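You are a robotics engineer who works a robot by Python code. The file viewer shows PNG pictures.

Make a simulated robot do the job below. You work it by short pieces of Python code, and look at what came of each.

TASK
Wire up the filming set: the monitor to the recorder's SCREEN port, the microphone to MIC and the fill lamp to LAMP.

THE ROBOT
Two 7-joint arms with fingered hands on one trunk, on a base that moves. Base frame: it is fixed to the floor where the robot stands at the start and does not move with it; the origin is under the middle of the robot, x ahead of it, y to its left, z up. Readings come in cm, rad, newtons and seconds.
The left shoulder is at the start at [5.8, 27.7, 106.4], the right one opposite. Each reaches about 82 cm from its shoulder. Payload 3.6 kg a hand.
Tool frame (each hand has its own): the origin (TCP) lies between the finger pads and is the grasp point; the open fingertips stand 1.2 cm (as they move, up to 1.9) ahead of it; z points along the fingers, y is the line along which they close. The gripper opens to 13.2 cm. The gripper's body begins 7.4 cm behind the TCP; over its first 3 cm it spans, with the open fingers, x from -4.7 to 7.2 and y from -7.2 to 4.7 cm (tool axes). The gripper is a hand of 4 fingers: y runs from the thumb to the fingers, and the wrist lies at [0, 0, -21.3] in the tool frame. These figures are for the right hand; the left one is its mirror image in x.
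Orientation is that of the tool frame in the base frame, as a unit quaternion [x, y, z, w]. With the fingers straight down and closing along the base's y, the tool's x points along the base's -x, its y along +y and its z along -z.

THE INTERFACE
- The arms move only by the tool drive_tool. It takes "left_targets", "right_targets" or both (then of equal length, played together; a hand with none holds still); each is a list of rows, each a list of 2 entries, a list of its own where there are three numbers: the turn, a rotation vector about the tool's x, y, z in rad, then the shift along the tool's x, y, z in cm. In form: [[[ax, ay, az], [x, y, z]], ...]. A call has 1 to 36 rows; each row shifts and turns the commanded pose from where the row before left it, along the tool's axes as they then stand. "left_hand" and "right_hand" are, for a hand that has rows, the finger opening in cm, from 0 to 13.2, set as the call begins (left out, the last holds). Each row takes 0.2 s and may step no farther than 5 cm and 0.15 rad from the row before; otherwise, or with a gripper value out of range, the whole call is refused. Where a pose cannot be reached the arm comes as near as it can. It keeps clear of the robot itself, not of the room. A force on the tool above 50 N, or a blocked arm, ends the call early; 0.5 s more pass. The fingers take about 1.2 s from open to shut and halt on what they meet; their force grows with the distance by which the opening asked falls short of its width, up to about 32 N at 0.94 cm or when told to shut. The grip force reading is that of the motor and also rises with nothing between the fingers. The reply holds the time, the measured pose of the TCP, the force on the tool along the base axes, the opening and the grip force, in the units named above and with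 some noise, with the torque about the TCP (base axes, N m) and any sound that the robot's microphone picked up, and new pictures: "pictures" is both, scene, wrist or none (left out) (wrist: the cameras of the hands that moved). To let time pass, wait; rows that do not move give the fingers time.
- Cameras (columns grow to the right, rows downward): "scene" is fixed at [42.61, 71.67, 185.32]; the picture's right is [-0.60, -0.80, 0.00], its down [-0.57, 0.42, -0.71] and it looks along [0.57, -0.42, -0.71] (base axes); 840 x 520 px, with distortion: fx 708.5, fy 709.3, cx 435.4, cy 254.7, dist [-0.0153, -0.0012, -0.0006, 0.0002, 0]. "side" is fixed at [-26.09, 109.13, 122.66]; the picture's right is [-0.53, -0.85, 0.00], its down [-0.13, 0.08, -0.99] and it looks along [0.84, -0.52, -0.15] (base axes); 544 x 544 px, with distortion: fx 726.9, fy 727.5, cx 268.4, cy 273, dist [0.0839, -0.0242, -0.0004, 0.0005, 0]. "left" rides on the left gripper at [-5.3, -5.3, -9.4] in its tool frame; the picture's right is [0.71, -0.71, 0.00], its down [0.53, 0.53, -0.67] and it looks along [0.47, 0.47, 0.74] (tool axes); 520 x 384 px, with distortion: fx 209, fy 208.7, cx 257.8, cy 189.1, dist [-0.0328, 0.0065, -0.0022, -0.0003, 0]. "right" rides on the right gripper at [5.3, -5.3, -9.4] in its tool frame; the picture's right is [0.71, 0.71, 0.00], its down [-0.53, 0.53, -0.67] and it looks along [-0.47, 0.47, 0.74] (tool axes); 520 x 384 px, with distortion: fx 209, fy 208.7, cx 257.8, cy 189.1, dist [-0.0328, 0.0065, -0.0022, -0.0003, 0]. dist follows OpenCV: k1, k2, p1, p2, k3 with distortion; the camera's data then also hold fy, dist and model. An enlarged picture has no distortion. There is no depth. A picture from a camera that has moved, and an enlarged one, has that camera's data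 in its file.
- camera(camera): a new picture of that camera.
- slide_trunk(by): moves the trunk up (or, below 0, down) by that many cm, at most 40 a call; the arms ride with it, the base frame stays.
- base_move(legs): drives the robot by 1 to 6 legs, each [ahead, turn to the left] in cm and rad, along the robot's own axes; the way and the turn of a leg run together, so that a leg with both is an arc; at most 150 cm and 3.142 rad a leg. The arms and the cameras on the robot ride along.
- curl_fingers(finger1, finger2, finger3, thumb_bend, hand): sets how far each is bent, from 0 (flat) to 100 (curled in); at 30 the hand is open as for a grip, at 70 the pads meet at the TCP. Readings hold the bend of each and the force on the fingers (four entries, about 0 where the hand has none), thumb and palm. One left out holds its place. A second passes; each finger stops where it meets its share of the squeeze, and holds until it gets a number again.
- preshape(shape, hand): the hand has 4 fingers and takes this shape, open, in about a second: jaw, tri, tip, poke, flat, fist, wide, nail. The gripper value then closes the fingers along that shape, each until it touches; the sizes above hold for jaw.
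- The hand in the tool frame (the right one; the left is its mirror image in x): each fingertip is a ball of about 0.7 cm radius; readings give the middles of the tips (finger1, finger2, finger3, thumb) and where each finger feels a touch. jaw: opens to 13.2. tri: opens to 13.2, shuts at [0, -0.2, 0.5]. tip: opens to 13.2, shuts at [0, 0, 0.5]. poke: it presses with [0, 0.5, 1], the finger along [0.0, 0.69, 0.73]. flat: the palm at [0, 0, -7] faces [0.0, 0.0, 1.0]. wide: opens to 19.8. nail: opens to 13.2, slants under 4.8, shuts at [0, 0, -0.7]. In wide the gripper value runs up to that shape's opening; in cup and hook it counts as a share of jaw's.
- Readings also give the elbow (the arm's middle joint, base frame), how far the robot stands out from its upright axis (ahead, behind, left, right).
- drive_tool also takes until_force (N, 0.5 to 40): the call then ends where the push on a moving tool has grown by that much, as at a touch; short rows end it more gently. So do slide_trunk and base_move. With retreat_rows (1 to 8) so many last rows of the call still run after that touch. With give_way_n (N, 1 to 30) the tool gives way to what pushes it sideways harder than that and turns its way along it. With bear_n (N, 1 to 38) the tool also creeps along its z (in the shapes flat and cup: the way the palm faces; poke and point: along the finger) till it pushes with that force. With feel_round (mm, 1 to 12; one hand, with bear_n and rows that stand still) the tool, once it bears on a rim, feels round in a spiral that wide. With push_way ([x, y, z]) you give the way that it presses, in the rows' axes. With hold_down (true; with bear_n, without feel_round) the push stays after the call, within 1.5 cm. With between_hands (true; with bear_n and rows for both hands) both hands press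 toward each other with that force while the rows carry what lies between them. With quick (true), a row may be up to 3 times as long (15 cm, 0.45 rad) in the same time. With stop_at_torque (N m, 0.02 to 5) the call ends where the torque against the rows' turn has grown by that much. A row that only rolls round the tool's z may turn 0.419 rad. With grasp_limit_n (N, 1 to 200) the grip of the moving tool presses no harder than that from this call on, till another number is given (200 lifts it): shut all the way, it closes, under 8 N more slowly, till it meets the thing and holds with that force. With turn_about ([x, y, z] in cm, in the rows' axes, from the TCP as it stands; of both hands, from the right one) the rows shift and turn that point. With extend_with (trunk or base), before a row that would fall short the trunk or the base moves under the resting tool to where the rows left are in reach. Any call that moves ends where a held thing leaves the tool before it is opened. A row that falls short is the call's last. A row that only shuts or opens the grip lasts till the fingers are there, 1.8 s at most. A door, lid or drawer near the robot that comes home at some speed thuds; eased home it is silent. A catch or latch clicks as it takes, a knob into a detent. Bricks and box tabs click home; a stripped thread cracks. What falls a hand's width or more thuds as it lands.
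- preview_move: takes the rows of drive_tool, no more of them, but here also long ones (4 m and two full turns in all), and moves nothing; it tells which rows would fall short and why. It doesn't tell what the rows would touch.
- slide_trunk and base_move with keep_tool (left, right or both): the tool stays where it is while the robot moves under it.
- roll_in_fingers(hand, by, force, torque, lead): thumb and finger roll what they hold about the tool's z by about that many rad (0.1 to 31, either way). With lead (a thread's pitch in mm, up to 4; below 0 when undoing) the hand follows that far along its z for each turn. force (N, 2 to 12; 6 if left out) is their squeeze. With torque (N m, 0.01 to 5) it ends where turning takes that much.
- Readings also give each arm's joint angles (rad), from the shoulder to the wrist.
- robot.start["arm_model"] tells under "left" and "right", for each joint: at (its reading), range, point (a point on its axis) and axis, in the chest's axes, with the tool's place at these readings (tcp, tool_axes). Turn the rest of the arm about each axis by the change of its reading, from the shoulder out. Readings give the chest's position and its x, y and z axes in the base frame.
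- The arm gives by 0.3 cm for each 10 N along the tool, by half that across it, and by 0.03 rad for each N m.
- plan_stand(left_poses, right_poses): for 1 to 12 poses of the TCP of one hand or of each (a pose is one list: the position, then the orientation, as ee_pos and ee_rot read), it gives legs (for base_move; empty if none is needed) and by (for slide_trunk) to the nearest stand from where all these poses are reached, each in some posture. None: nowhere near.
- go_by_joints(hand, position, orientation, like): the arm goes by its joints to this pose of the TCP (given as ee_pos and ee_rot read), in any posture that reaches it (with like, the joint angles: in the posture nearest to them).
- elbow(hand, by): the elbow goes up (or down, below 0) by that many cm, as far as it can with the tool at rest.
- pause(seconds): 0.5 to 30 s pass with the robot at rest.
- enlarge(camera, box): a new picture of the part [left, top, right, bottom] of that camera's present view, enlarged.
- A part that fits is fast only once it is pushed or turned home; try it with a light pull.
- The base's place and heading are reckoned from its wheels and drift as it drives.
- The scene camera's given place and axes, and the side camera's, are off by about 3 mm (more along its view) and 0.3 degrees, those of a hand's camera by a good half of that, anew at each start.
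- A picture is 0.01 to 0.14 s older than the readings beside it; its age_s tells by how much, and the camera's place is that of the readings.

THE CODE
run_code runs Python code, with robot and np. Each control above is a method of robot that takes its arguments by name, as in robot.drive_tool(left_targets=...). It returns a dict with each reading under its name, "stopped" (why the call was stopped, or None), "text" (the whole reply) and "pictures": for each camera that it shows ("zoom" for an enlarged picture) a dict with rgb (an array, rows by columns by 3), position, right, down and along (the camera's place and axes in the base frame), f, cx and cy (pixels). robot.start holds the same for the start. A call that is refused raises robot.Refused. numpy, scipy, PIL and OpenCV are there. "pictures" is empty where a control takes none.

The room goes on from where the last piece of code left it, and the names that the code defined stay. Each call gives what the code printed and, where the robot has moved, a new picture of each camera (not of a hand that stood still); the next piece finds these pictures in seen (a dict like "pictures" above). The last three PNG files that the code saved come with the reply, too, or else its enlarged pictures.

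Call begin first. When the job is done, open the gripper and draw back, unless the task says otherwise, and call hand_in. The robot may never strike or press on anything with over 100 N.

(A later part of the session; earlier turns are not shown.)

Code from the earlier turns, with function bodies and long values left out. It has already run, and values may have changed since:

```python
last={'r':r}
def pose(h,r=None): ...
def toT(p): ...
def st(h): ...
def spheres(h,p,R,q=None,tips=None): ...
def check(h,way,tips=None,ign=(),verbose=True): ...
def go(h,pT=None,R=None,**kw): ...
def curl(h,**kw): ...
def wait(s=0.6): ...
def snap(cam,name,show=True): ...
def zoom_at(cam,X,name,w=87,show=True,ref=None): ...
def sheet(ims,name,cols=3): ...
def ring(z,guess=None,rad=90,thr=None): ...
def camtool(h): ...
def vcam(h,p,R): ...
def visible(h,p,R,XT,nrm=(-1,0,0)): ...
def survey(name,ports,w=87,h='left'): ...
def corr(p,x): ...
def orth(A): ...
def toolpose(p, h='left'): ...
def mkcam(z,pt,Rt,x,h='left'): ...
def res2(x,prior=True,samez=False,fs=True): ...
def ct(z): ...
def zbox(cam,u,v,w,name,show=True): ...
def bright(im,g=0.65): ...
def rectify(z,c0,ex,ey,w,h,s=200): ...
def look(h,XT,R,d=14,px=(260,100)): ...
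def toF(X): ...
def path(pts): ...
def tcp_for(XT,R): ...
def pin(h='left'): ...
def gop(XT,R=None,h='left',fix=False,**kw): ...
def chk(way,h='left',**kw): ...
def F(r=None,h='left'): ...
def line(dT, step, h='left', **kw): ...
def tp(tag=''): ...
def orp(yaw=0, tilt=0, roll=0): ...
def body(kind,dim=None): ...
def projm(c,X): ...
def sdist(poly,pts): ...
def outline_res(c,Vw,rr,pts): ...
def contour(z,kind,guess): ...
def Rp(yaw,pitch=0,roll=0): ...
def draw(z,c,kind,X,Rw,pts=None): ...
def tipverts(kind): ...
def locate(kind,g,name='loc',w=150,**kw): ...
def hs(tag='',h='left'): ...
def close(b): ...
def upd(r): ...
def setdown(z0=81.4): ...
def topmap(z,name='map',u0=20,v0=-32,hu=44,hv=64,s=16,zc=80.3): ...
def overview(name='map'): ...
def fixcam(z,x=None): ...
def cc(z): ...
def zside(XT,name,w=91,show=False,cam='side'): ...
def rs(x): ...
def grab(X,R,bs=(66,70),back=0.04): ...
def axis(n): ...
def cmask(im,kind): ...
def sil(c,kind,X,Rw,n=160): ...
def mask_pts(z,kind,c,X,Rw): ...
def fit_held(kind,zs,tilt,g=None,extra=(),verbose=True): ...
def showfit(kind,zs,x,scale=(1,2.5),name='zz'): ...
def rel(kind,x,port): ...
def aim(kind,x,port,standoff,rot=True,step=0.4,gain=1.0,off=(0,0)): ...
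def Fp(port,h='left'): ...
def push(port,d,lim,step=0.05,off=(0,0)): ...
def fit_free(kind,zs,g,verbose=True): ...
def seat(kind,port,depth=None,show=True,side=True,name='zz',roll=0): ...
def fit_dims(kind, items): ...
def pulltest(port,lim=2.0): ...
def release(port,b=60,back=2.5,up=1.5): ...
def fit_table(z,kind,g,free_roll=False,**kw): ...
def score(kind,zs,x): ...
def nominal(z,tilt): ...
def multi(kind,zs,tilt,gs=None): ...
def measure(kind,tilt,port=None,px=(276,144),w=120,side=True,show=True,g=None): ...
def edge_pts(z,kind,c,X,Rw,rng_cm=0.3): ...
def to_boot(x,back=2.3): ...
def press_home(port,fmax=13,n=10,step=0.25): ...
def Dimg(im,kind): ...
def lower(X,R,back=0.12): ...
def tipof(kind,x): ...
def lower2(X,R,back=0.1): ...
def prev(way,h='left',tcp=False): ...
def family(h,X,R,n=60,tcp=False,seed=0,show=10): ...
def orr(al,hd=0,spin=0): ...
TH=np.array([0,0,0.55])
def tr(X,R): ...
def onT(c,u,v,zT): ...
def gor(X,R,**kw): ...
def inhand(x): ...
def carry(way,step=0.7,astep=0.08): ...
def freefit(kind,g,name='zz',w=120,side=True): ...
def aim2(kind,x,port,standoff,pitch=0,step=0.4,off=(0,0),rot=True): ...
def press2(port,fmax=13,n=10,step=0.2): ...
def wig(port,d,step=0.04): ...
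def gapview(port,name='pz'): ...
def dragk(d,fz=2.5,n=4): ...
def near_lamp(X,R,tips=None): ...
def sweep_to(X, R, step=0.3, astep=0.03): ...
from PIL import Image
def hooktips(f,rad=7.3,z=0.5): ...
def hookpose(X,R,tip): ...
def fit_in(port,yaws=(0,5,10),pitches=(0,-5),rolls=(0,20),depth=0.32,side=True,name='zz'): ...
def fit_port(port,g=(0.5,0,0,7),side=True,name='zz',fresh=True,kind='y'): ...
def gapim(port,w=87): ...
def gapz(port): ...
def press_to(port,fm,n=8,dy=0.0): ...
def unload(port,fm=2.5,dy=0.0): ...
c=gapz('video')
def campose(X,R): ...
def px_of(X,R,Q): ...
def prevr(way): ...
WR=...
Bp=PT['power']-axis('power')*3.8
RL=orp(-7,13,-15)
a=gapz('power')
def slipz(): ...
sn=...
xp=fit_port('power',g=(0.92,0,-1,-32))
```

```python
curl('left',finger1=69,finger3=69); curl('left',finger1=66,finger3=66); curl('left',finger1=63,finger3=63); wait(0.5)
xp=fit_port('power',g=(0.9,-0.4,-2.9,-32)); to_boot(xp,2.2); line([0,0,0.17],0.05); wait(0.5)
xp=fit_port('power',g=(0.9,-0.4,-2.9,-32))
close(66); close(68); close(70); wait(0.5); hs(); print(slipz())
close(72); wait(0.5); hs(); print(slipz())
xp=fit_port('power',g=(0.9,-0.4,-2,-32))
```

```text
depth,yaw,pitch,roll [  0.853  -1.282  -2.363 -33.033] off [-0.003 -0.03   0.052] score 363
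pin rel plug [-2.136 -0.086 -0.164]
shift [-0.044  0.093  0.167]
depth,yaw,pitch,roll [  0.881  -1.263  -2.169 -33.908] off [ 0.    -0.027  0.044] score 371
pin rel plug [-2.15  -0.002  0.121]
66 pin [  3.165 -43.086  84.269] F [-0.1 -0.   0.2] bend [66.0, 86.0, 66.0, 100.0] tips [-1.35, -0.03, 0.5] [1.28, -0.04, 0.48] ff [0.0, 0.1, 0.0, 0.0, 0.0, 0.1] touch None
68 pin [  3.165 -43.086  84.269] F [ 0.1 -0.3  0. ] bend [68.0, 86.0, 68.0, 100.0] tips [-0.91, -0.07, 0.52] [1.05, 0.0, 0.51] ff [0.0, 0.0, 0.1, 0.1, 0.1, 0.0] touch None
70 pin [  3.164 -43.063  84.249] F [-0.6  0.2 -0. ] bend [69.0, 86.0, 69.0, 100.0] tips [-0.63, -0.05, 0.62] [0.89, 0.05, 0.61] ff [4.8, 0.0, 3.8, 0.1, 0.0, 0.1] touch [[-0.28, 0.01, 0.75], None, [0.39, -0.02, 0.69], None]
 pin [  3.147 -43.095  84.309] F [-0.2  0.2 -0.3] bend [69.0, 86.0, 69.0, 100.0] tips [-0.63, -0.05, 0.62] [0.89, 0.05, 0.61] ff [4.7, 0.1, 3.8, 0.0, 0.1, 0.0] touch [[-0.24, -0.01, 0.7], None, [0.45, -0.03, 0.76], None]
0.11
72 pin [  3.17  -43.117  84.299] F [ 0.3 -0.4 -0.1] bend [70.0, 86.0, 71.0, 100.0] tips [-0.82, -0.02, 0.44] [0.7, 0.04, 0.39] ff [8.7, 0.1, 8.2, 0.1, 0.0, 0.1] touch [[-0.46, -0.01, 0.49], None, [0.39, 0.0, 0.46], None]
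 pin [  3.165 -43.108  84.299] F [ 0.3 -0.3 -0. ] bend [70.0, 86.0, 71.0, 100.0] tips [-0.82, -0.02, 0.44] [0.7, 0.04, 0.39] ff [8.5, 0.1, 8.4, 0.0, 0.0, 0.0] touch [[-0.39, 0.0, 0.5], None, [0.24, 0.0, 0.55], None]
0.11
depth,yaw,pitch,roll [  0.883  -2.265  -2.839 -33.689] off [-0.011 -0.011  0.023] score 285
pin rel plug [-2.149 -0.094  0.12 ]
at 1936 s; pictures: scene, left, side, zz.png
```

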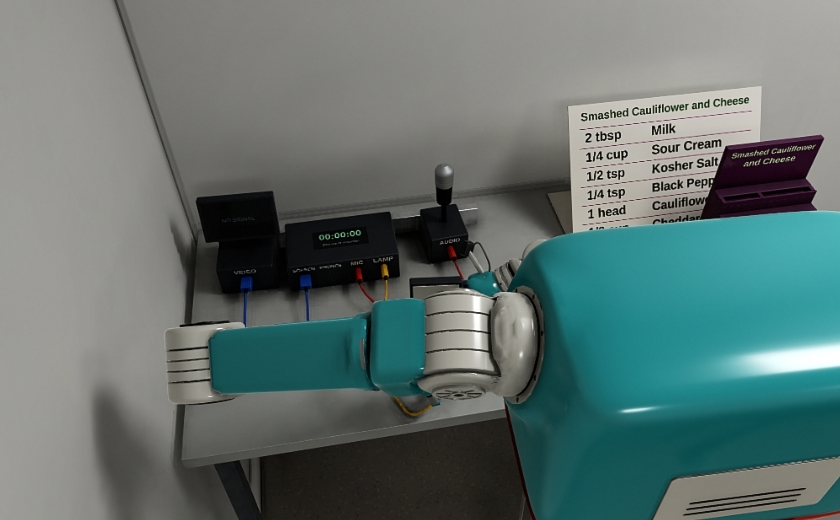

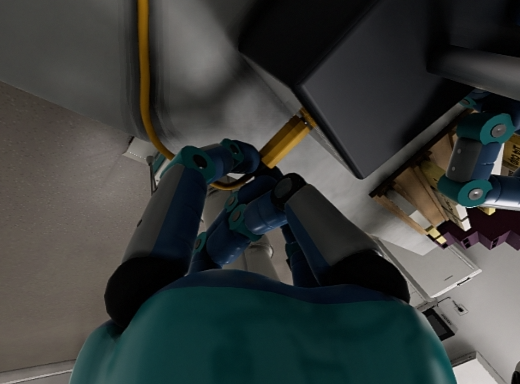

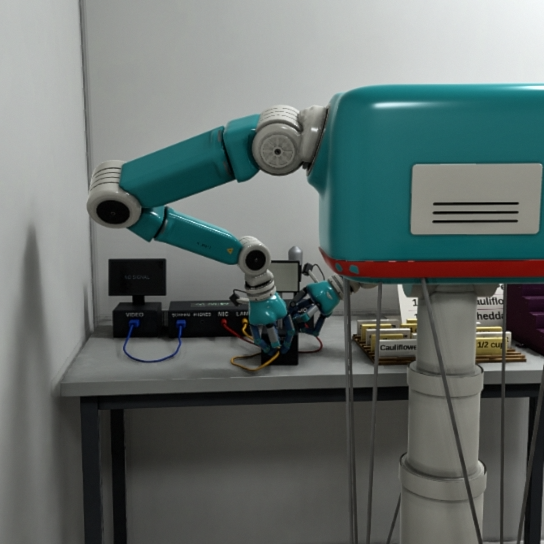

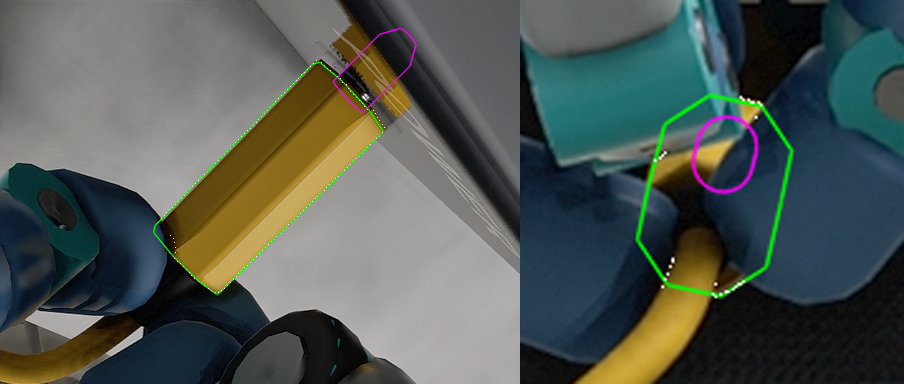

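```python
sn=False
for d in ([0.07,-0.06,-0.07],[0.07,-0.06,-0.07]):
    sn|=wig('power',d); print('  slip',slipz())
for k in range(10):
    f=Fp('power'); s=slipz(); ff=last['r']['left_finger forces']
    if f[0]<-11.5 or s is None or abs(s)>0.27 or min(ff[0],ff[2])<4: break
    sn|=wig('power',[0.1,np.clip(f[1]*0.02,-0.03,0.03),np.clip(f[2]*0.02,-0.03,0.03)],step=0.05); print('  slip',slipz())
print(sn); hs(); a=gapz('power'); Image.fromarray(a).save('g3.png'); xp=fit_port('power',g=(0.95,0,0,-32))
```

```text
[0.07, -0.06, -0.07] pin [-3.583  0.069  0.268] F [-2.3  0.2 -0.1] ff 9.3 8.6 right [ 0.2 -0.7 16.6] 
  slip 0.12
[0.07, -0.06, -0.07] pin [-3.575  0.038  0.248] F [-2.6  0.4  0.2] ff 9.3 8.8 right [ 0.4 -0.4 16.3] 
  slip 0.13
[0.1, np.float64(0.00782812078595385), np.float64(0.0048)] pin [-3.588  0.053  0.198] F [-4.1  0.7  0. ] ff 9.5 9.0 right [ 1.4 -0.6 16.3] 
  slip 0.08
[0.1, np.float64(0.013941789521648476), np.float64(0.0006)] pin [-3.523  0.013  0.198] F [-5.4  0.5  0.5] ff 10.2 9.2 right [ 0.7 -0.4 15.6] 
  slip 0.16
[0.1, np.float64(0.009495647718072804), np.float64(0.0092)] pin [-3.507  0.023  0.168] F [-5.7 -0.2 -0.1] ff 9.9 9.5 right [ 1.1 -0.5 15.4] 
  slip 0.09
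[0.1, np.float64(-0.0033274852499035217), np.float64(-0.0024)] pin [-3.527  0.07   0.038] F [-6.8  0.7 -0. ] ff 10.4 9.9 right [ 1.2 -0.4 16.3] 
  slip 0.1
[0.1, np.float64(0.014302992563078579), np.float64(-0.00019999999999999998)] pin [-3.574 -0.022  0.108] F [-7.8  0.1 -0. ] ff 8.9 9.1 right [ 1.1 -0.1 15.9] 
  slip 0.12
[0.1, np.float64(0.00294089165954941), np.float64(-0.00019999999999999998)] pin [-3.552 -0.02   0.148] F [-8.6  0.3  0.1] ff 10.7 10.5 right [ 1.5  0.1 15.4] 
  slip 0.13
[0.1, np.float64(0.0060386791656134595), np.float64(0.0021999999999999997)] pin [-3.42  -0.001  0.208] F [-8.2  0.4 -0.1] ff 11.2 10.7 right [ 1.3 -0.3 16.5] 
  slip 0.07
[0.1, np.float64(0.00727990231548909), np.float64(-0.002999999999999999)] pin [-3.411  0.004  0.208] F [-8.1  0.4  0.1] ff 11.2 10.9 right [ 1.2 -0.4 16.2] 
  slip 0.1
[0.1, np.float64(0.008640134301759124), np.float64(0.0015999999999999999)] pin [-3.323 -0.056  0.088] F [-11.1   0.5   1.1] ff 12.5 12.1 right [ 1.7  0.  14.7] 
  slip 0.03
[0.1, np.float64(0.010502278412791449), np.float64(0.021799999999999996)] pin [-3.359  0.067  0.247] F [-13.7   1.1   3.9] ff 13.6 14.8 right [ 2.5  0.4 15.4] 
  slip 0.09
False
 pin [  3.576 -43.174  84.218] F [-13.5   2.7   3.9] bend [69.0, 86.0, 69.0, 100.0] tips [-0.83, 0.01, 0.63] [0.67, -0.01, 0.6] ff [13.6, 0.0, 14.8, 0.0, 0.0, 0.0] touch [[-0.51, -0.12, 0.67], None, [0.43, -0.15, 0.74], None]
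power cam [  7.659 -35.743  93.1  ]
depth,yaw,pitch,roll [  1.036  -0.159   1.771 -34.599] off [-0.001  0.001  0.004] score 231
pin rel plug [-1.923 -0.004  0.361]
at 1955 s; pictures: scene, side, g3.png, zz.png
```

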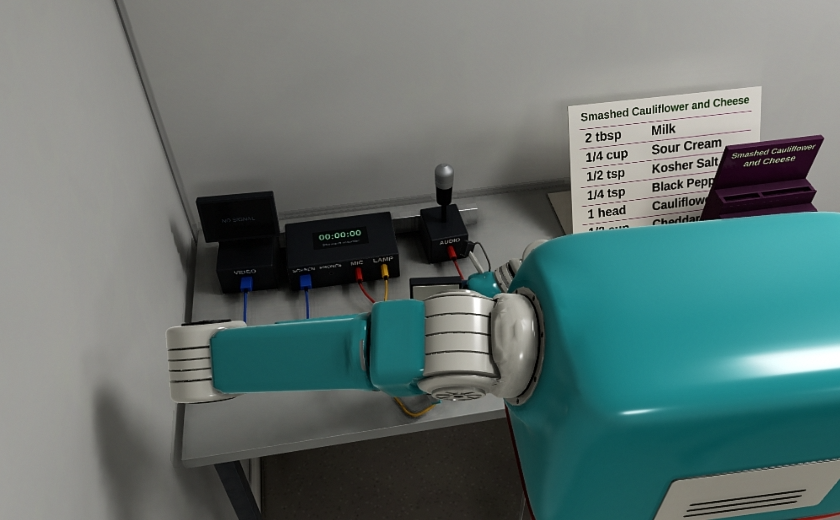

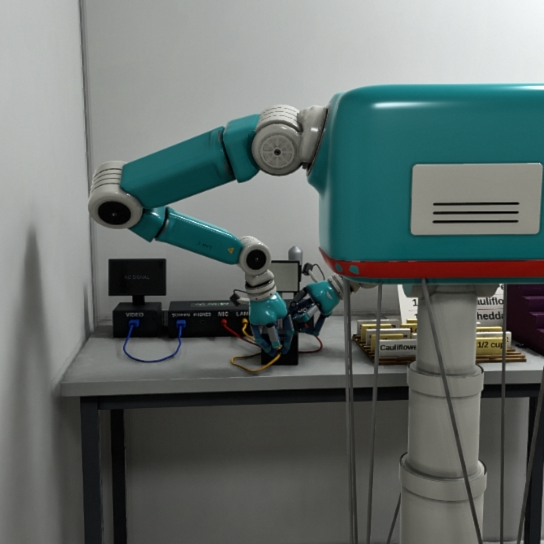

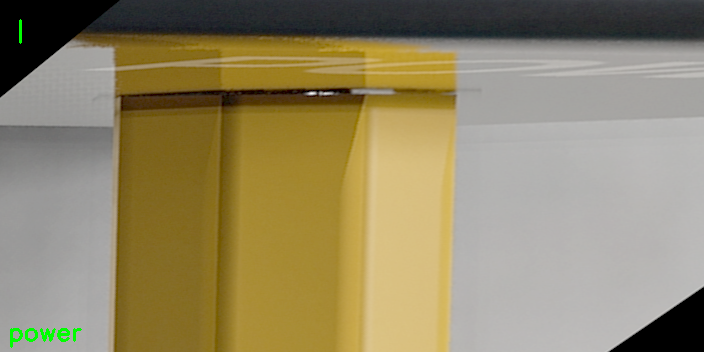

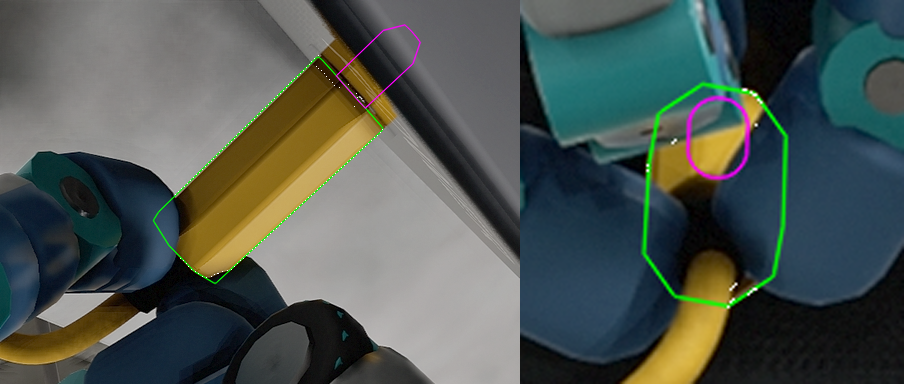

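```python
wig('power',[-0.05,0.04,0.1]); 
if Fp('power')[2]>1.5: wig('power',[0,0.02,0.06])
a=gapz('power')
for k in range(12):
    f=Fp('power')
    if f[0]>-3: break
    wig('power',[-0.12 if f[0]<-5 else -0.08,np.clip(f[1]*0.03,-0.04,0.04),np.clip(f[2]*0.03,-0.04,0.04)],step=0.06)
b=gapz('power')
for k in range(7):
    f=Fp('power')
    if f[0]>1.2: break
    wig('power',[-0.06,np.clip(f[1]*0.03,-0.03,0.03),np.clip(f[2]*0.03,-0.03,0.03)],step=0.06)
c=gapz('power'); hs(); print(slipz())
Image.fromarray(np.vstack([a[:230],b[:230],c[:230]])).save('g3.png')
```

```text
[-0.05, 0.04, 0.1] pin [-3.341 -0.066  0.157] F [-12.7   0.8   1.2] ff 12.8 13.4 right [ 1.9 -0.3 15.5] 
power cam [  7.611 -35.802  93.24 ]
[-0.12, np.float64(0.024483927236278496), np.float64(0.03599999999999999)] pin [-3.34  -0.066  0.147] F [-11.6   0.7   1.7] ff 12.5 13.2 right [ 2.1 -0.1 14.9] 
[-0.12, np.float64(0.019658732722590763), np.float64(0.04)] pin [-3.34   0.115  0.277] F [-9.8  0.1  0.6] ff 11.2 11.8 right [ 1.5 -0.4 15.6] 
[-0.12, np.float64(0.001837504876723266), np.float64(0.019499999999999997)] pin [-3.365  0.133  0.328] F [-6.4 -0.1  0.3] ff 9.5 10.4 right [ 1.1 -0.2 15.6] 
[-0.12, np.float64(-0.002461547070744925), np.float64(0.008699999999999998)] pin [-3.378  0.136  0.308] F [-5.   0.3  0.8] ff 9.2 9.9 right [ 1.2 -0.1 15.4] 
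[-0.12, np.float64(0.008872213130168767), np.float64(0.025199999999999993)] pin [-3.412  0.064  0.358] F [-2.7 -0.2  0.3] ff 8.3 8.9 right [ 0.5 -0.6 16.2] 
power cam [  7.491 -35.571  93.22 ]
[-0.06, np.float64(-0.004933419497701859), np.float64(0.009299999999999998)] pin [-3.417  0.072  0.358] F [-2.9  0.4 -0.1] ff 8.4 8.9 right [ 0.5 -0.9 16.4] 
[-0.06, np.float64(0.013136709279967664), np.float64(-0.0021)] pin [-3.453  0.036  0.358] F [-1.  -0.7  0.7] ff 7.4 8.7 right [ 0.2 -0.1 15.4] 
[-0.06, np.float64(-0.020366719755852872), np.float64(0.020399999999999998)] pin [-3.472  0.012  0.348] F [-0.1  0.3  0.8] ff 8.0 8.2 right [ 0.4 -0.9 16.6] 
[-0.06, np.float64(0.009136925167845764), np.float64(0.022799999999999997)] pin [-3.554  0.113  0.388] F [0.7 1.6 0.3] ff 6.6 4.6 right [-0.2 -1.  16.1] 
[-0.06, np.float64(0.03), np.float64(0.008999999999999998)] pin [-3.566  0.079  0.398] F [-0.   1.6  0.1] ff 4.2 2.6 right [ 0.5 -1.3 17.1] 
[-0.06, np.float64(0.03), np.float64(0.0029999999999999996)] pin [-3.737  0.168  0.368] F [0.3 1.6 1.5] ff 5.9 4.9 right [ 0.7 -0.3 16.1] 
STOPPED: stopped in row 2 (left hand): the held thing left the tool; the commanded pose is now the measu
[-0.06, np.float64(0.03), np.float64(0.03)] pin [-3.72   0.216  0.338] F [-0.1 -0.1  0.1] ff 0.0 0.1 right [ 0.3 -0.4 16.8] 
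power cam [  7.021 -35.534  93.44 ]
 pin [  3.235 -42.983  84.31 ] F [-0.1 -0.1  0.1] bend [72.0, 86.0, 71.0, 100.0] tips [-0.43, 0.02, 0.26] [0.55, 0.03, 0.41] ff [0.0, 0.0, 0.1, 0.0, 0.0, 0.0] touch None
Traceback (most recent call last):
  File "code279", line 13, in <module>
    c=gapz('power'); hs(); print(slipz())
                                 ~~~~~^^
  File "code276", line 5, in slipz
    r=last['r']; t=r['left_touch']; tp=r['left_fingertips']
                   ~^^^^^^^^^^^^^^
KeyError: 'left_touch'
at 1975 s; pictures: scene, left, side, 2710_zoom.png, 2722_zoom.png, 2738_zoom.png
```

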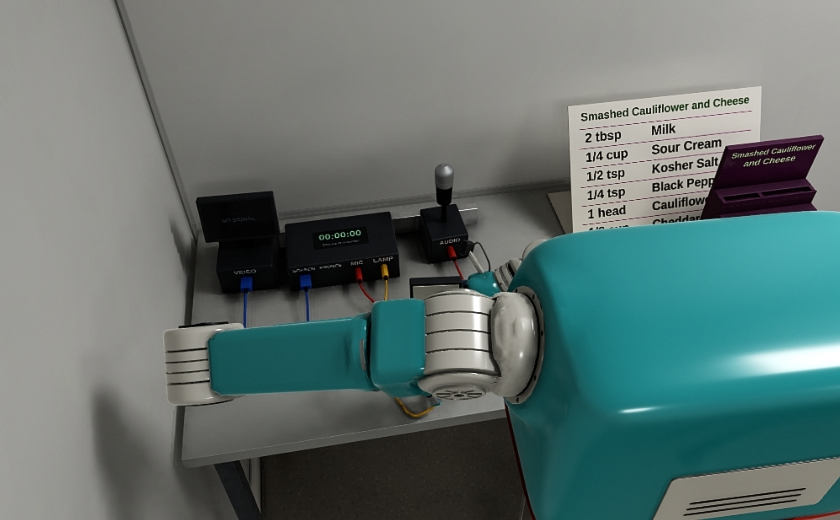

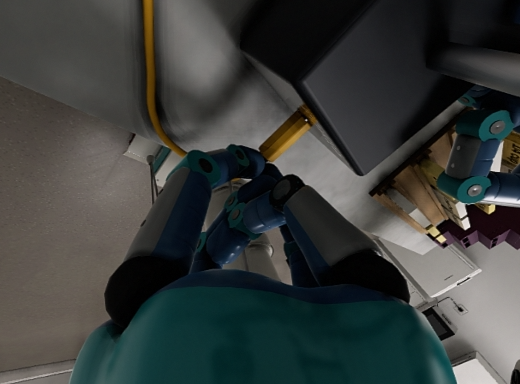

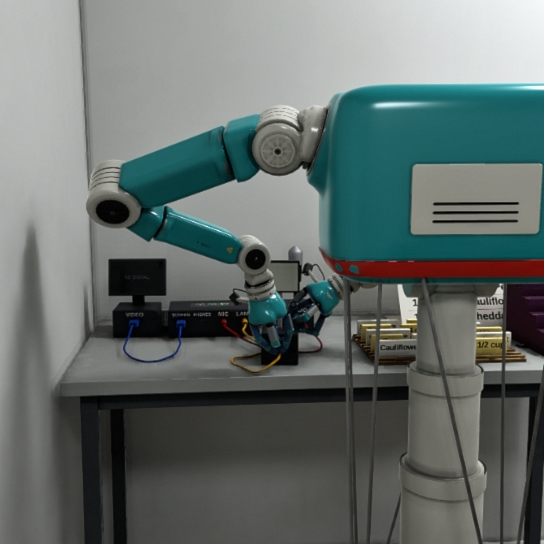

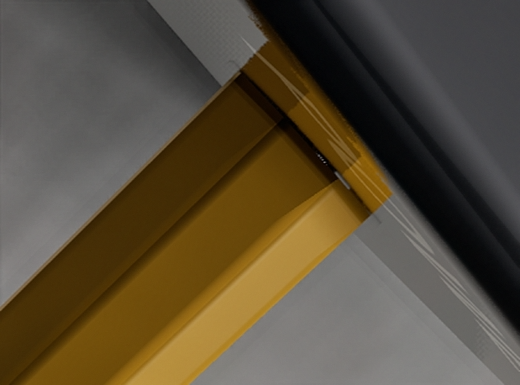

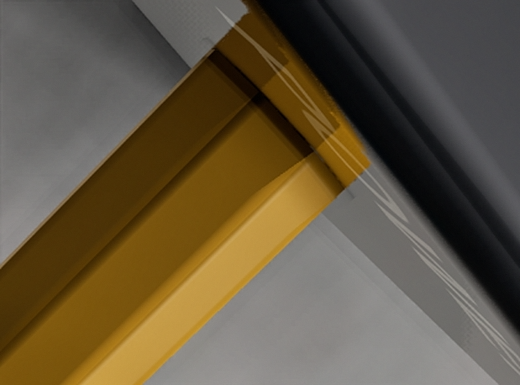

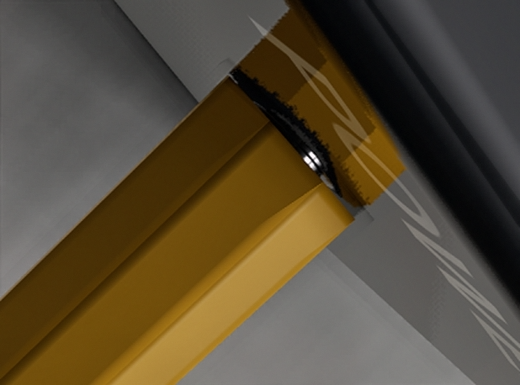

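```python
def slipz():
    r=last['r']; t=r.get('left_touch'); tp=r['left_fingertips']
    if not t or t[0] is None or t[2] is None: return None
    return round((t[0][2]+t[2][2]-tp[0][2]-tp[2][2])/2,2)
line([0,0,0.15],0.08); curl('left',finger1=67,finger3=67); curl('left',finger1=63,finger3=63); wait(0.5); hs()
xp=fit_port('power',g=(0.95,-1,3,-33)); to_boot(xp,2.2); line([0,0,0.1],0.05); wait(0.5)
xp=fit_port('power',g=(0.95,-1,3,-33)); Image.fromarray(gapz('power')).save('g3.png'); print('right F',F(h='right'))
```

```text
pin [  3.28  -43.005  84.53 ] F [ 0.1 -0.  -0. ] bend [63.0, 86.0, 63.0, 100.0] tips [-1.75, 0.04, 0.54] [1.8, -0.04, 0.51] ff [0.0, 0.0, 0.0, 0.0, 0.0, 0.1] touch None
depth,yaw,pitch,roll [  0.971   0.653   4.007 -36.109] off [ 0.007  0.024 -0.022] score 401
pin rel plug [-2.215  0.216  0.924]
shift [ 0.056 -0.223 -0.921]
depth,yaw,pitch,roll [  0.998   0.454   3.941 -34.669] off [0.019 0.009 0.004] score 367
pin rel plug [-2.221  0.022  0.16 ]
power cam [  7.199 -35.746  92.94 ]
right F [ 0.216 -0.609 16.8  ]
at 1984 s; pictures: scene, left, side, zz.png, g3.png
```

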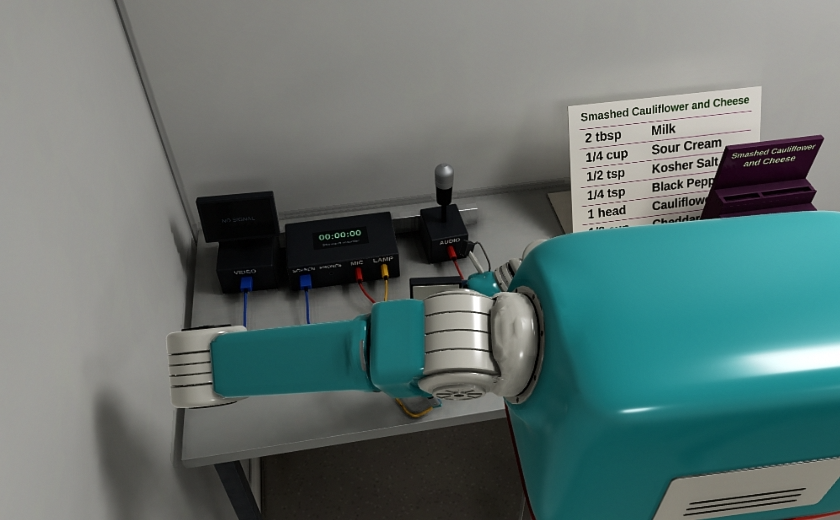

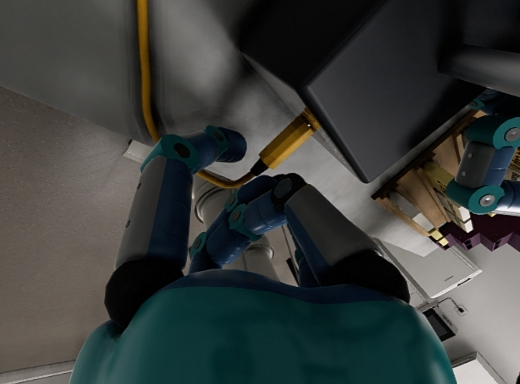

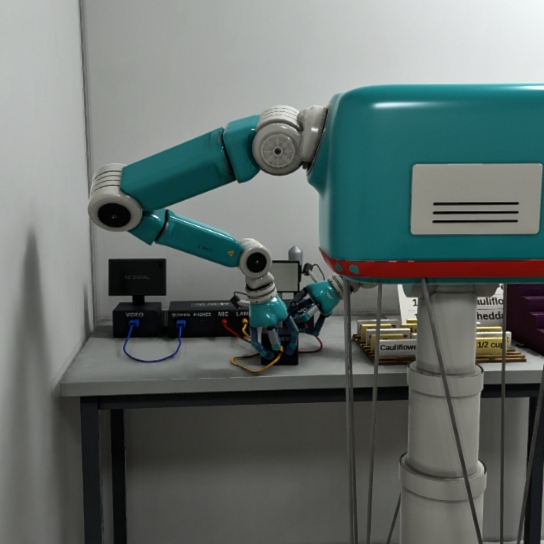

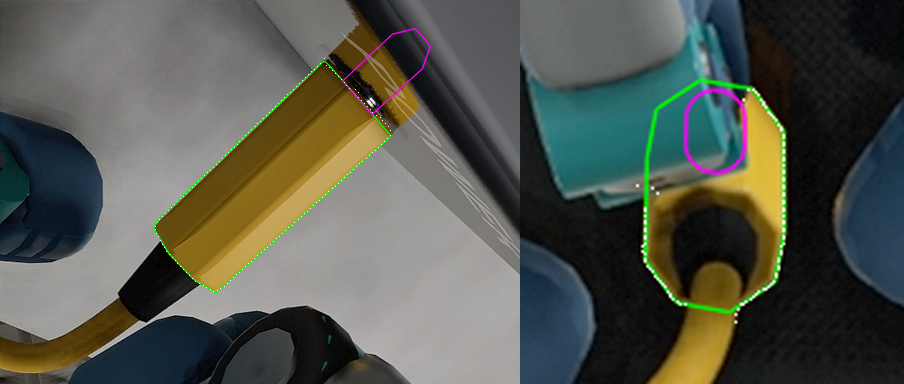

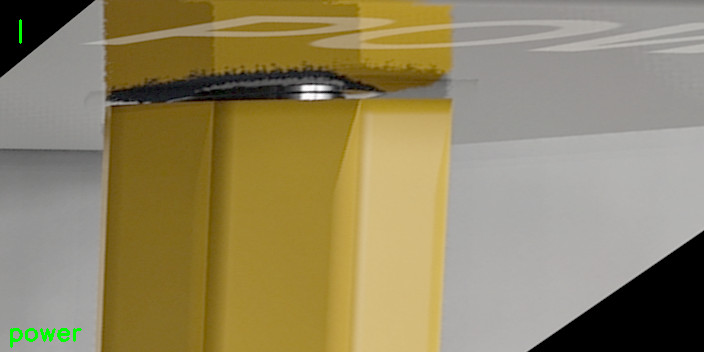

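```python
line([0,0,-0.08],0.04); wait(0.5)
close(66); close(68); close(70); wait(0.5); hs(); print(slipz())
close(72); wait(0.5); hs(); print(slipz())
for d in ([0.06,0,0.08],[0.06,0,0.08],[0.06,0,0.08]):
    wig('power',d); print('  slip',slipz())
for k in range(8):
    f=Fp('power'); s=slipz(); ff=last['r']['left_finger forces']
    if f[0]<-9 or s is None or abs(s)>0.27 or min(ff[0],ff[2])<4: break
    wig('power',[0.1,np.clip(f[1]*0.02,-0.03,0.03),np.clip(f[2]*0.02,-0.03,0.03)],step=0.05); print('  slip',slipz())
hs(); Image.fromarray(gapz('power')).save('g3.png'); xp=fit_port('power',g=(1.0,0,0,-34))
```

```text
66 pin [  3.309 -43.17   83.69 ] F [ 0.3  0.2 -0.1] bend [66.0, 86.0, 66.0, 100.0] tips [-1.23, -0.01, 0.51] [1.33, 0.07, 0.52] ff [0.0, 0.0, 0.0, 0.0, 0.0, 0.0] touch None
68 pin [  3.309 -43.17   83.69 ] F [-0.3 -0.  -0.1] bend [68.0, 86.0, 68.0, 100.0] tips [-1.09, -0.02, 0.52] [1.09, 0.0, 0.55] ff [0.1, 0.1, 0.0, 0.0, 0.0, 0.1] touch None
70 pin [  3.3   -43.152  83.67 ] F [-0.3  0.5  0.3] bend [69.0, 86.0, 69.0, 100.0] tips [-0.72, 0.0, 0.62] [0.71, 0.03, 0.64] ff [5.8, 0.1, 4.9, 0.0, 0.0, 0.1] touch [[-0.28, -0.08, 0.47], None, [0.38, -0.13, 0.48], None]
 pin [  3.296 -43.166  83.68 ] F [-0.3  0.4 -0.3] bend [69.0, 86.0, 69.0, 100.0] tips [-0.72, 0.0, 0.62] [0.71, 0.03, 0.64] ff [5.7, 0.0, 5.0, 0.0, 0.0, 0.0] touch [[-0.35, -0.08, 0.49], None, [0.38, -0.08, 0.51], None]
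-0.13
72 pin [  3.314 -43.179  83.67 ] F [-0.  -0.1  0.1] bend [70.0, 86.0, 70.0, 100.0] tips [-0.7, -0.02, 0.42] [0.77, 0.03, 0.42] ff [7.8, 0.1, 7.4, 0.0, 0.0, 0.0] touch [[-0.36, -0.1, 0.35], None, [0.25, -0.12, 0.36], None]
 pin [  3.314 -43.179  83.67 ] F [ 0.5 -0.1 -0.3] bend [70.0, 86.0, 70.0, 100.0] tips [-0.7, -0.02, 0.42] [0.77, 0.03, 0.42] ff [7.8, 0.1, 7.4, 0.0, 0.0, 0.1] touch [[-0.46, -0.1, 0.4], None, [0.36, -0.13, 0.39], None]
-0.02
[0.06, 0, 0.08] pin [-3.642 -0.13  -0.242] F [-2.3  0.6 -0.3] ff 8.4 7.4 right [ 0.6 -0.6 16.3] 
  slip -0.06
[0.06, 0, 0.08] pin [-3.632 -0.039 -0.172] F [-3.1  0.3  0.2] ff 8.4 7.7 right [ 0.5 -1.  16.1] 
  slip -0.04
[0.06, 0, 0.08] pin [-3.724 -0.137 -0.122] F [-4.4  0.3 -0.2] ff 8.6 7.6 right [ 0.7 -0.2 15.7] 
  slip -0.05
[0.1, np.float64(0.005550081087750976), np.float64(-0.0046)] pin [-3.69  -0.151 -0.122] F [-6.9  0.5 -0. ] ff 8.9 8.1 right [ 0.9 -0.7 16.6] 
  slip -0.04
[0.1, np.float64(0.009945773148921618), np.float64(-0.00019999999999999998)] pin [-3.682 -0.145 -0.112] F [-6.2  0.   0.1] ff 8.9 8.2 right [ 0.9 -0.1 15.6] 
  slip -0.03
[0.1, np.float64(0.0005081769231325276), np.float64(0.0025999999999999994)] pin [-3.518 -0.033 -0.102] F [-7.5  0.1 -0.4] ff 9.7 8.8 right [ 1.7 -0.6 16.5] 
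  slip -0.1
[0.1, np.float64(0.0027245742336983163), np.float64(-0.008599999999999998)] pin [-3.408 -0.053 -0.093] F [-9.3  0.1  0.1] ff 9.9 8.8 right [ 1.4 -0.1 15. ] 
  slip -0.1
 pin [  3.513 -43.286  83.879] F [-9.2  1.2  0.1] bend [70.0, 86.0, 70.0, 100.0] tips [-0.84, -0.01, 0.41] [0.77, 0.03, 0.42] ff [9.9, 0.0, 8.8, 0.1, 0.1, 0.1] touch [[-0.44, -0.15, 0.32], None, [0.32, -0.02, 0.3], None]
power cam [  7.462 -35.947  92.87 ]
depth,yaw,pitch,roll [  1.086   0.62   -1.77  -35.183] off [-0.003 -0.023  0.02 ] score 252
pin rel plug [-2.062 -0.103 -0.184]
at 2003 s; pictures: scene, left, side, g3.png, zz.png
```

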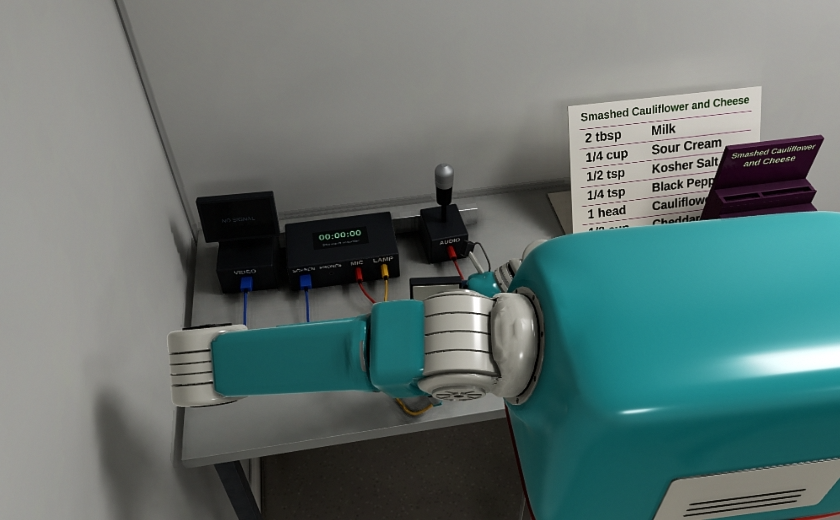

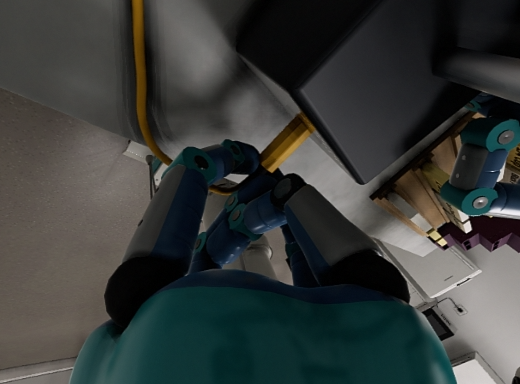

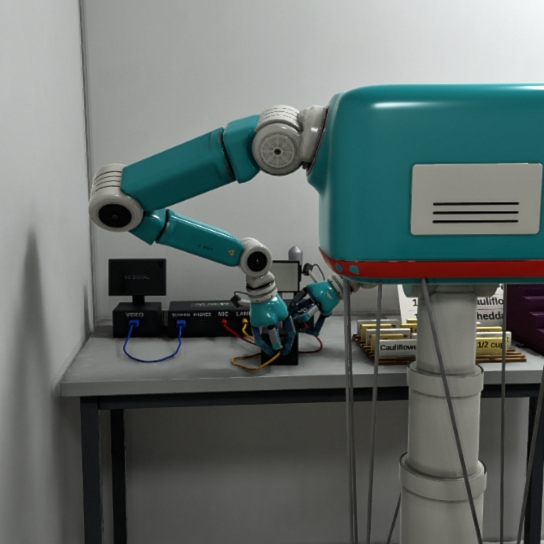

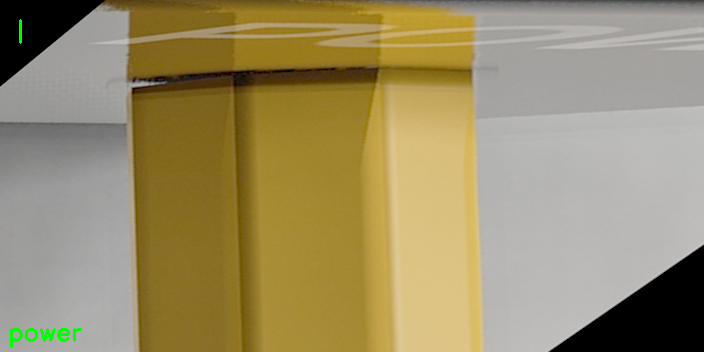

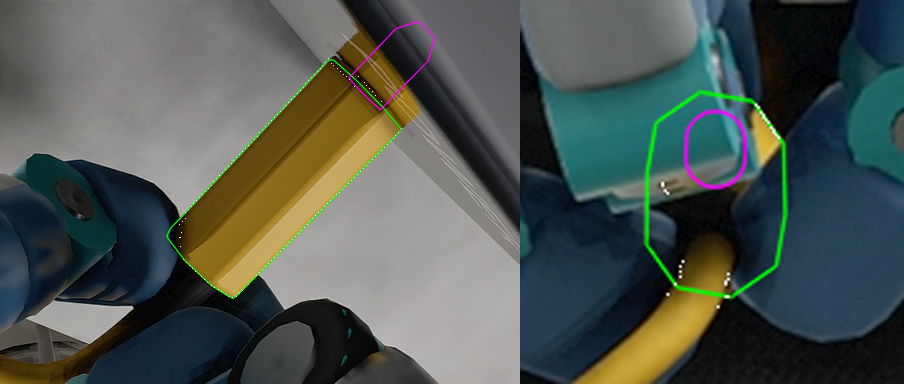

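```python
wig('power',[0.03,0.07,-0.04])
for k in range(8):
    f=Fp('power')
    if f[0]>-3.8: break
    wig('power',[-0.11 if f[0]<-5 else -0.08,np.clip(f[1]*0.03,-0.04,0.04),np.clip(f[2]*0.03,-0.04,0.04)],step=0.06)
a=gapz('power')
curl('left',finger1=69,finger3=69); hs(); curl('left',finger1=67,finger3=67); hs(); curl('left',finger1=62,finger3=62)
line(-axis('power')*0.3+[0,0,2.0],0.25,until_force=2); wait(0.5); hs()
b=gapz('power'); xp=fit_port('power',g=(1.03,0,0,-34))
Image.fromarray(np.vstack([a[:230],b[:230]])).save('g3.png')
```

```text
[0.03, 0.07, -0.04] pin [-3.408 -0.053 -0.103] F [-8.9  0.1  0.4] ff 9.6 8.8 right [ 2.  -0.2 16.5] 
[-0.11, np.float64(0.0035575863851428366), np.float64(0.011999999999999999)] pin [-3.411 -0.03  -0.113] F [-8.1  0.3 -0.3] ff 9.7 9.2 right [ 1.2 -0.8 15.7] 
[-0.11, np.float64(0.007901867409707485), np.float64(-0.009899999999999999)] pin [-3.422 -0.015 -0.092] F [-7.1  0.2 -0.7] ff 9.7 9.3 right [ 1.7  0.4 15. ] 
[-0.11, np.float64(0.004878644113100652), np.float64(-0.020099999999999996)] pin [-3.424  0.008 -0.102] F [-5.  -0.3 -0.3] ff 9.0 8.9 right [ 1.  -0.5 15.8] 
[-0.11, np.float64(-0.008929093348665531), np.float64(-0.009299999999999998)] pin [-3.451  0.048 -0.072] F [-3.3 -0.5 -0.9] ff 9.2 9.3 right [ 0.9 -0.1 16.1] 
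power cam [  7.45  -35.773  92.94 ]
 pin [  3.483 -43.225  83.93 ] F [-0.9 -0.1 -0. ] bend [68.0, 86.0, 68.0, 100.0] tips [-0.92, 0.03, 0.6] [0.85, 0.02, 0.54] ff [0.6, 0.0, 0.6, 0.0, 0.1, 0.0] touch [[-0.38, -0.13, 0.48], None, [0.41, -0.3, 0.49], None]
 pin [  3.506 -43.225  83.93 ] F [-0.  -0.3 -0.1] bend [67.0, 86.0, 67.0, 100.0] tips [-1.16, 0.04, 0.59] [1.2, -0.05, 0.38] ff [0.0, 0.1, 0.0, 0.1, 0.0, 0.0] touch None
 pin [  3.254 -43.153  85.92 ] F [ 0.1  0.2 -0.1] bend [62.0, 86.0, 62.0, 100.0] tips [-1.95, -0.04, 0.6] [2.02, 0.01, 0.59] ff [0.0, 0.0, 0.0, 0.0, 0.0, 0.1] touch None
power cam [  7.144 -35.684  94.81 ]
depth,yaw,pitch,roll [  1.025  -0.91   -0.267 -34.834] off [-0.018  0.012 -0.009] score 373
pin rel plug [-2.279 -0.06   1.909]
at 2017 s; pictures: scene, left, side, zz.png, g3.png
```

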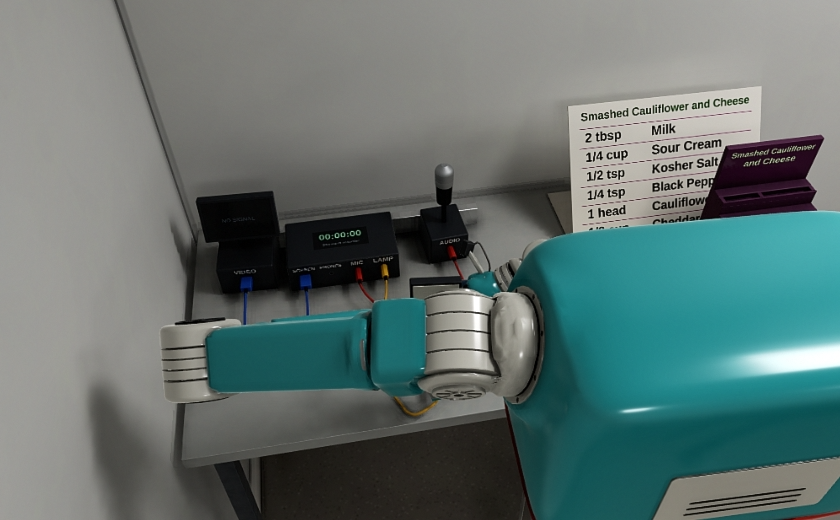

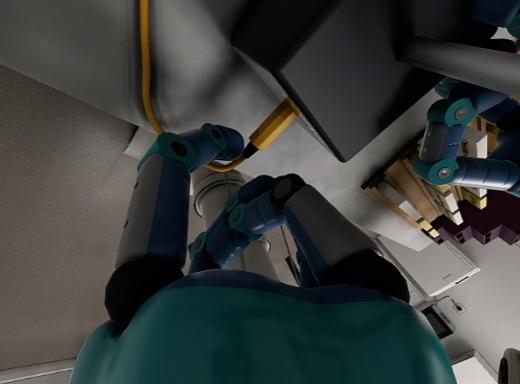

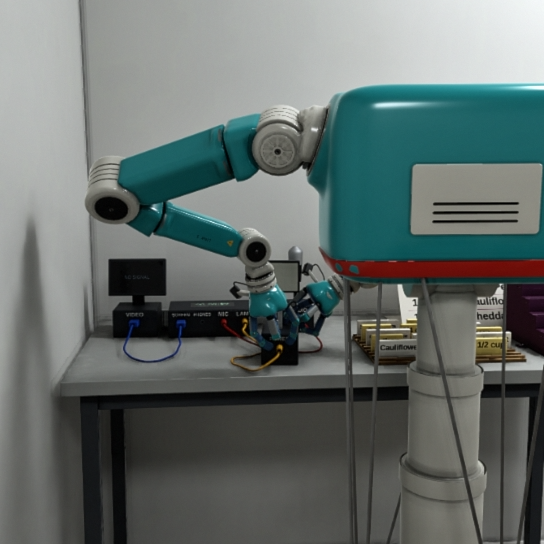

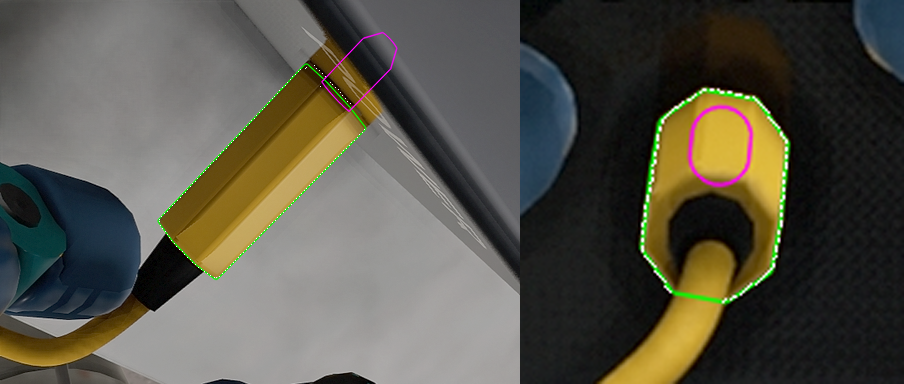

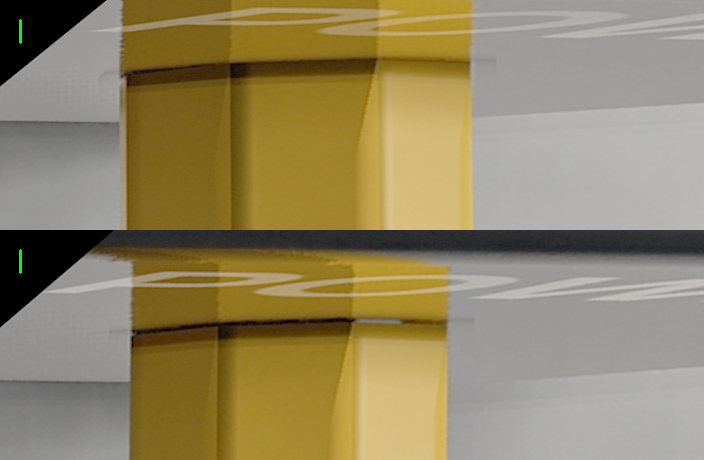

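```python
r=gop(Bp+[-0.5,0.8,5],RL,step=0.6,until_force=3)
chk([([2.5,-38,89.5],orp(-7,8))])
r=gop([2.5,-38,89.5],orp(-7,8),step=0.8,astep=0.05,until_force=3); wait(0.5); hs()
r=line([0,0,1.0],0.15,h='right'); wait(0.5)
p,R=pose('right'); print('tip',toT(p+R.apply(TH)),'F',F(h='right'))
r=gor(*WR[4],step=0.2); wait(0.5)
p,R=pose('right'); print('tip',toT(p+R.apply(TH)),'F',F(h='right'))
if abs(F(h='right')[2])<1:
    r=gor(*WR[3],step=0.6,until_force=3); wait(0.5); st('right')
Image.fromarray(gapz('power')).save('g3.png')
```

```text
[  2.431 -37.992  89.995] clear (3.9, 'tip0', 'lampb') ikerr 0.0 elbow [ -9.039 -11.915 121.261] q [ 0.513  1.398 -1.176  2.481 -2.349  1.225  1.259]
 pin [  2.598 -37.972  89.715] F [ 0.  -0.1  0. ] bend [62.0, 86.0, 62.0, 100.0] tips [-1.95, -0.04, 0.6] [2.02, 0.01, 0.59] ff [0.1, 0.0, 0.0, 0.0, 0.0, 0.0] touch None
tip [ 15.215 -45.83   87.584] F [0.155 0.633 2.23 ]
tip [ 15.468 -45.788  88.64 ] F [ 0.476 -0.395 -0.32 ]
right T [ 15.479 -51.932  89.62 ] elbow [  4.097 -94.949 109.84 ] F [-0.589  0.482  0.8  ] q [ 1.021  0.12  -1.37   1.187 -1.438  0.469 -0.81 ]
power cam [  7.154 -33.3   100.08 ]
at 2029 s; pictures: scene, right, left, side, g3.png
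```

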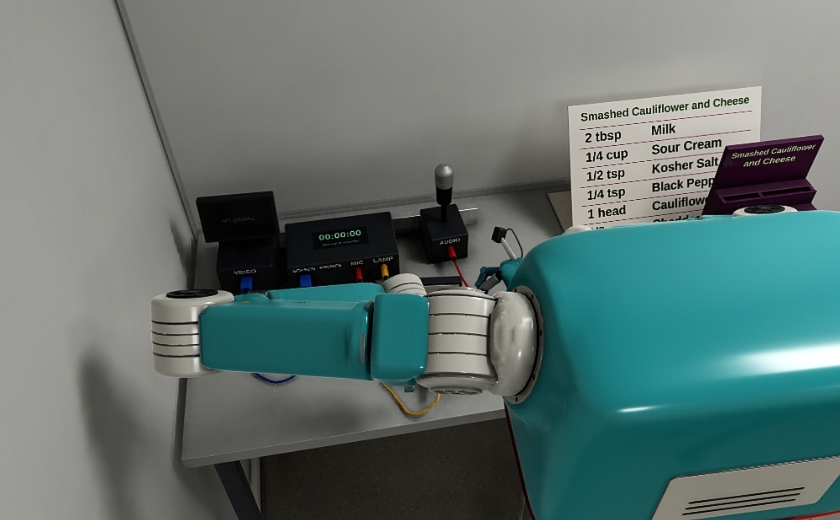

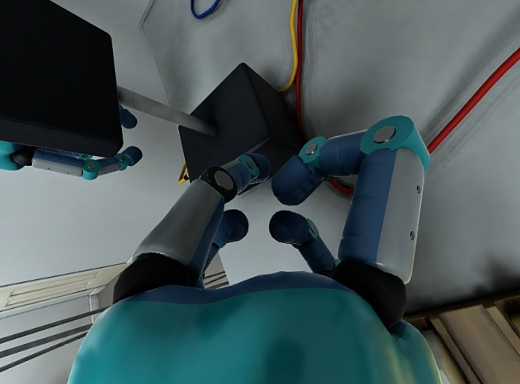

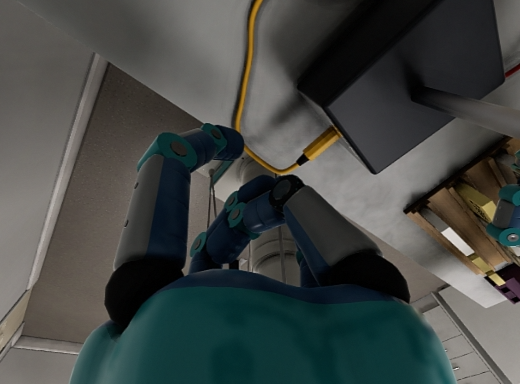

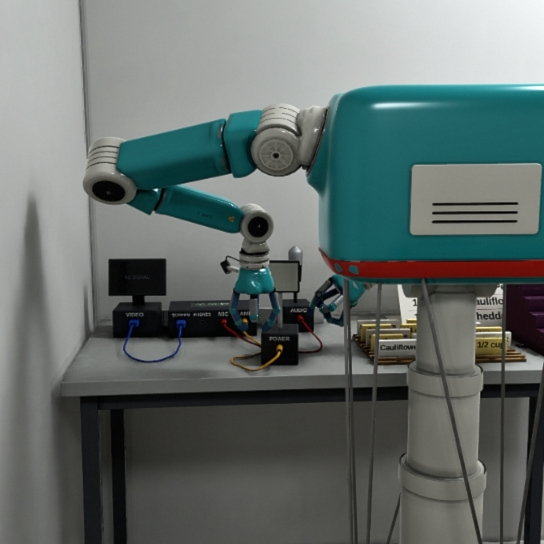

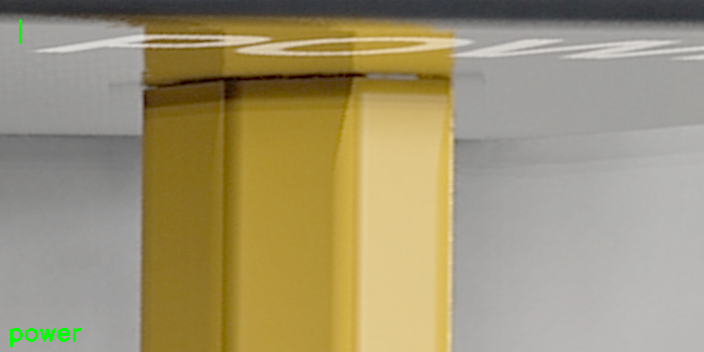

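```python
a=gapz('power')
back=[WR[2],WR[1],WR[0],([5,-86,120],orr(0,-27))]
check('right',[(tr(X,R),R) for X,R in back])
for i,(X,R) in enumerate(back):
    r=gor(X,R,step=1.5 if i==0 else 2.5,astep=0.08)
    if r['stopped']: print(r['stopped']); break
st('right')
wait(30); wait(30)
b=gapz('power'); Image.fromarray(np.vstack([a[:230],b[:230]])).save('g3.png')
```

```text
power cam [  7.154 -33.3   100.08 ]
[ 16.5   -53.456 106.308] clear (3.5, 'tip3', 'lamph') ikerr 0.0 elbow [  8.557 -98.807 120.86 ] q [ 1.335  0.333 -1.32   1.537 -1.499  0.55  -0.35 ]
[ 14.    -57.409 114.368] clear (7.6, 'tip3', 'lamph') ikerr 0.0 elbow [   9.052 -101.741  128.969] q [ 1.54   0.497 -1.28   1.756 -1.468  0.721 -0.108]
[  7.967 -78.185 119.517] clear (15.3, 'tip3', 'lamph') ikerr 0.0 elbow [   1.825 -113.882  139.556] q [ 1.767  1.019 -1.258  2.196 -1.217  1.184  0.106]
[  5.   -86.   120.55] clear (23.0, 'kn0', 'rack2') ikerr 0.0 elbow [  -0.549 -114.375  143.149] q [ 1.917  1.089 -1.345  2.232 -1.07   1.477  0.366]
right T [  5.104 -85.991 120.26 ] elbow [  -0.129 -114.725  142.35 ] F [-0.493  0.081  0.9  ] q [ 1.874  1.087 -1.307  2.236 -1.086  1.494  0.379]
power cam [  7.154 -33.3   100.08 ]
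at 2097 s; pictures: scene, right, side, g3.png
```

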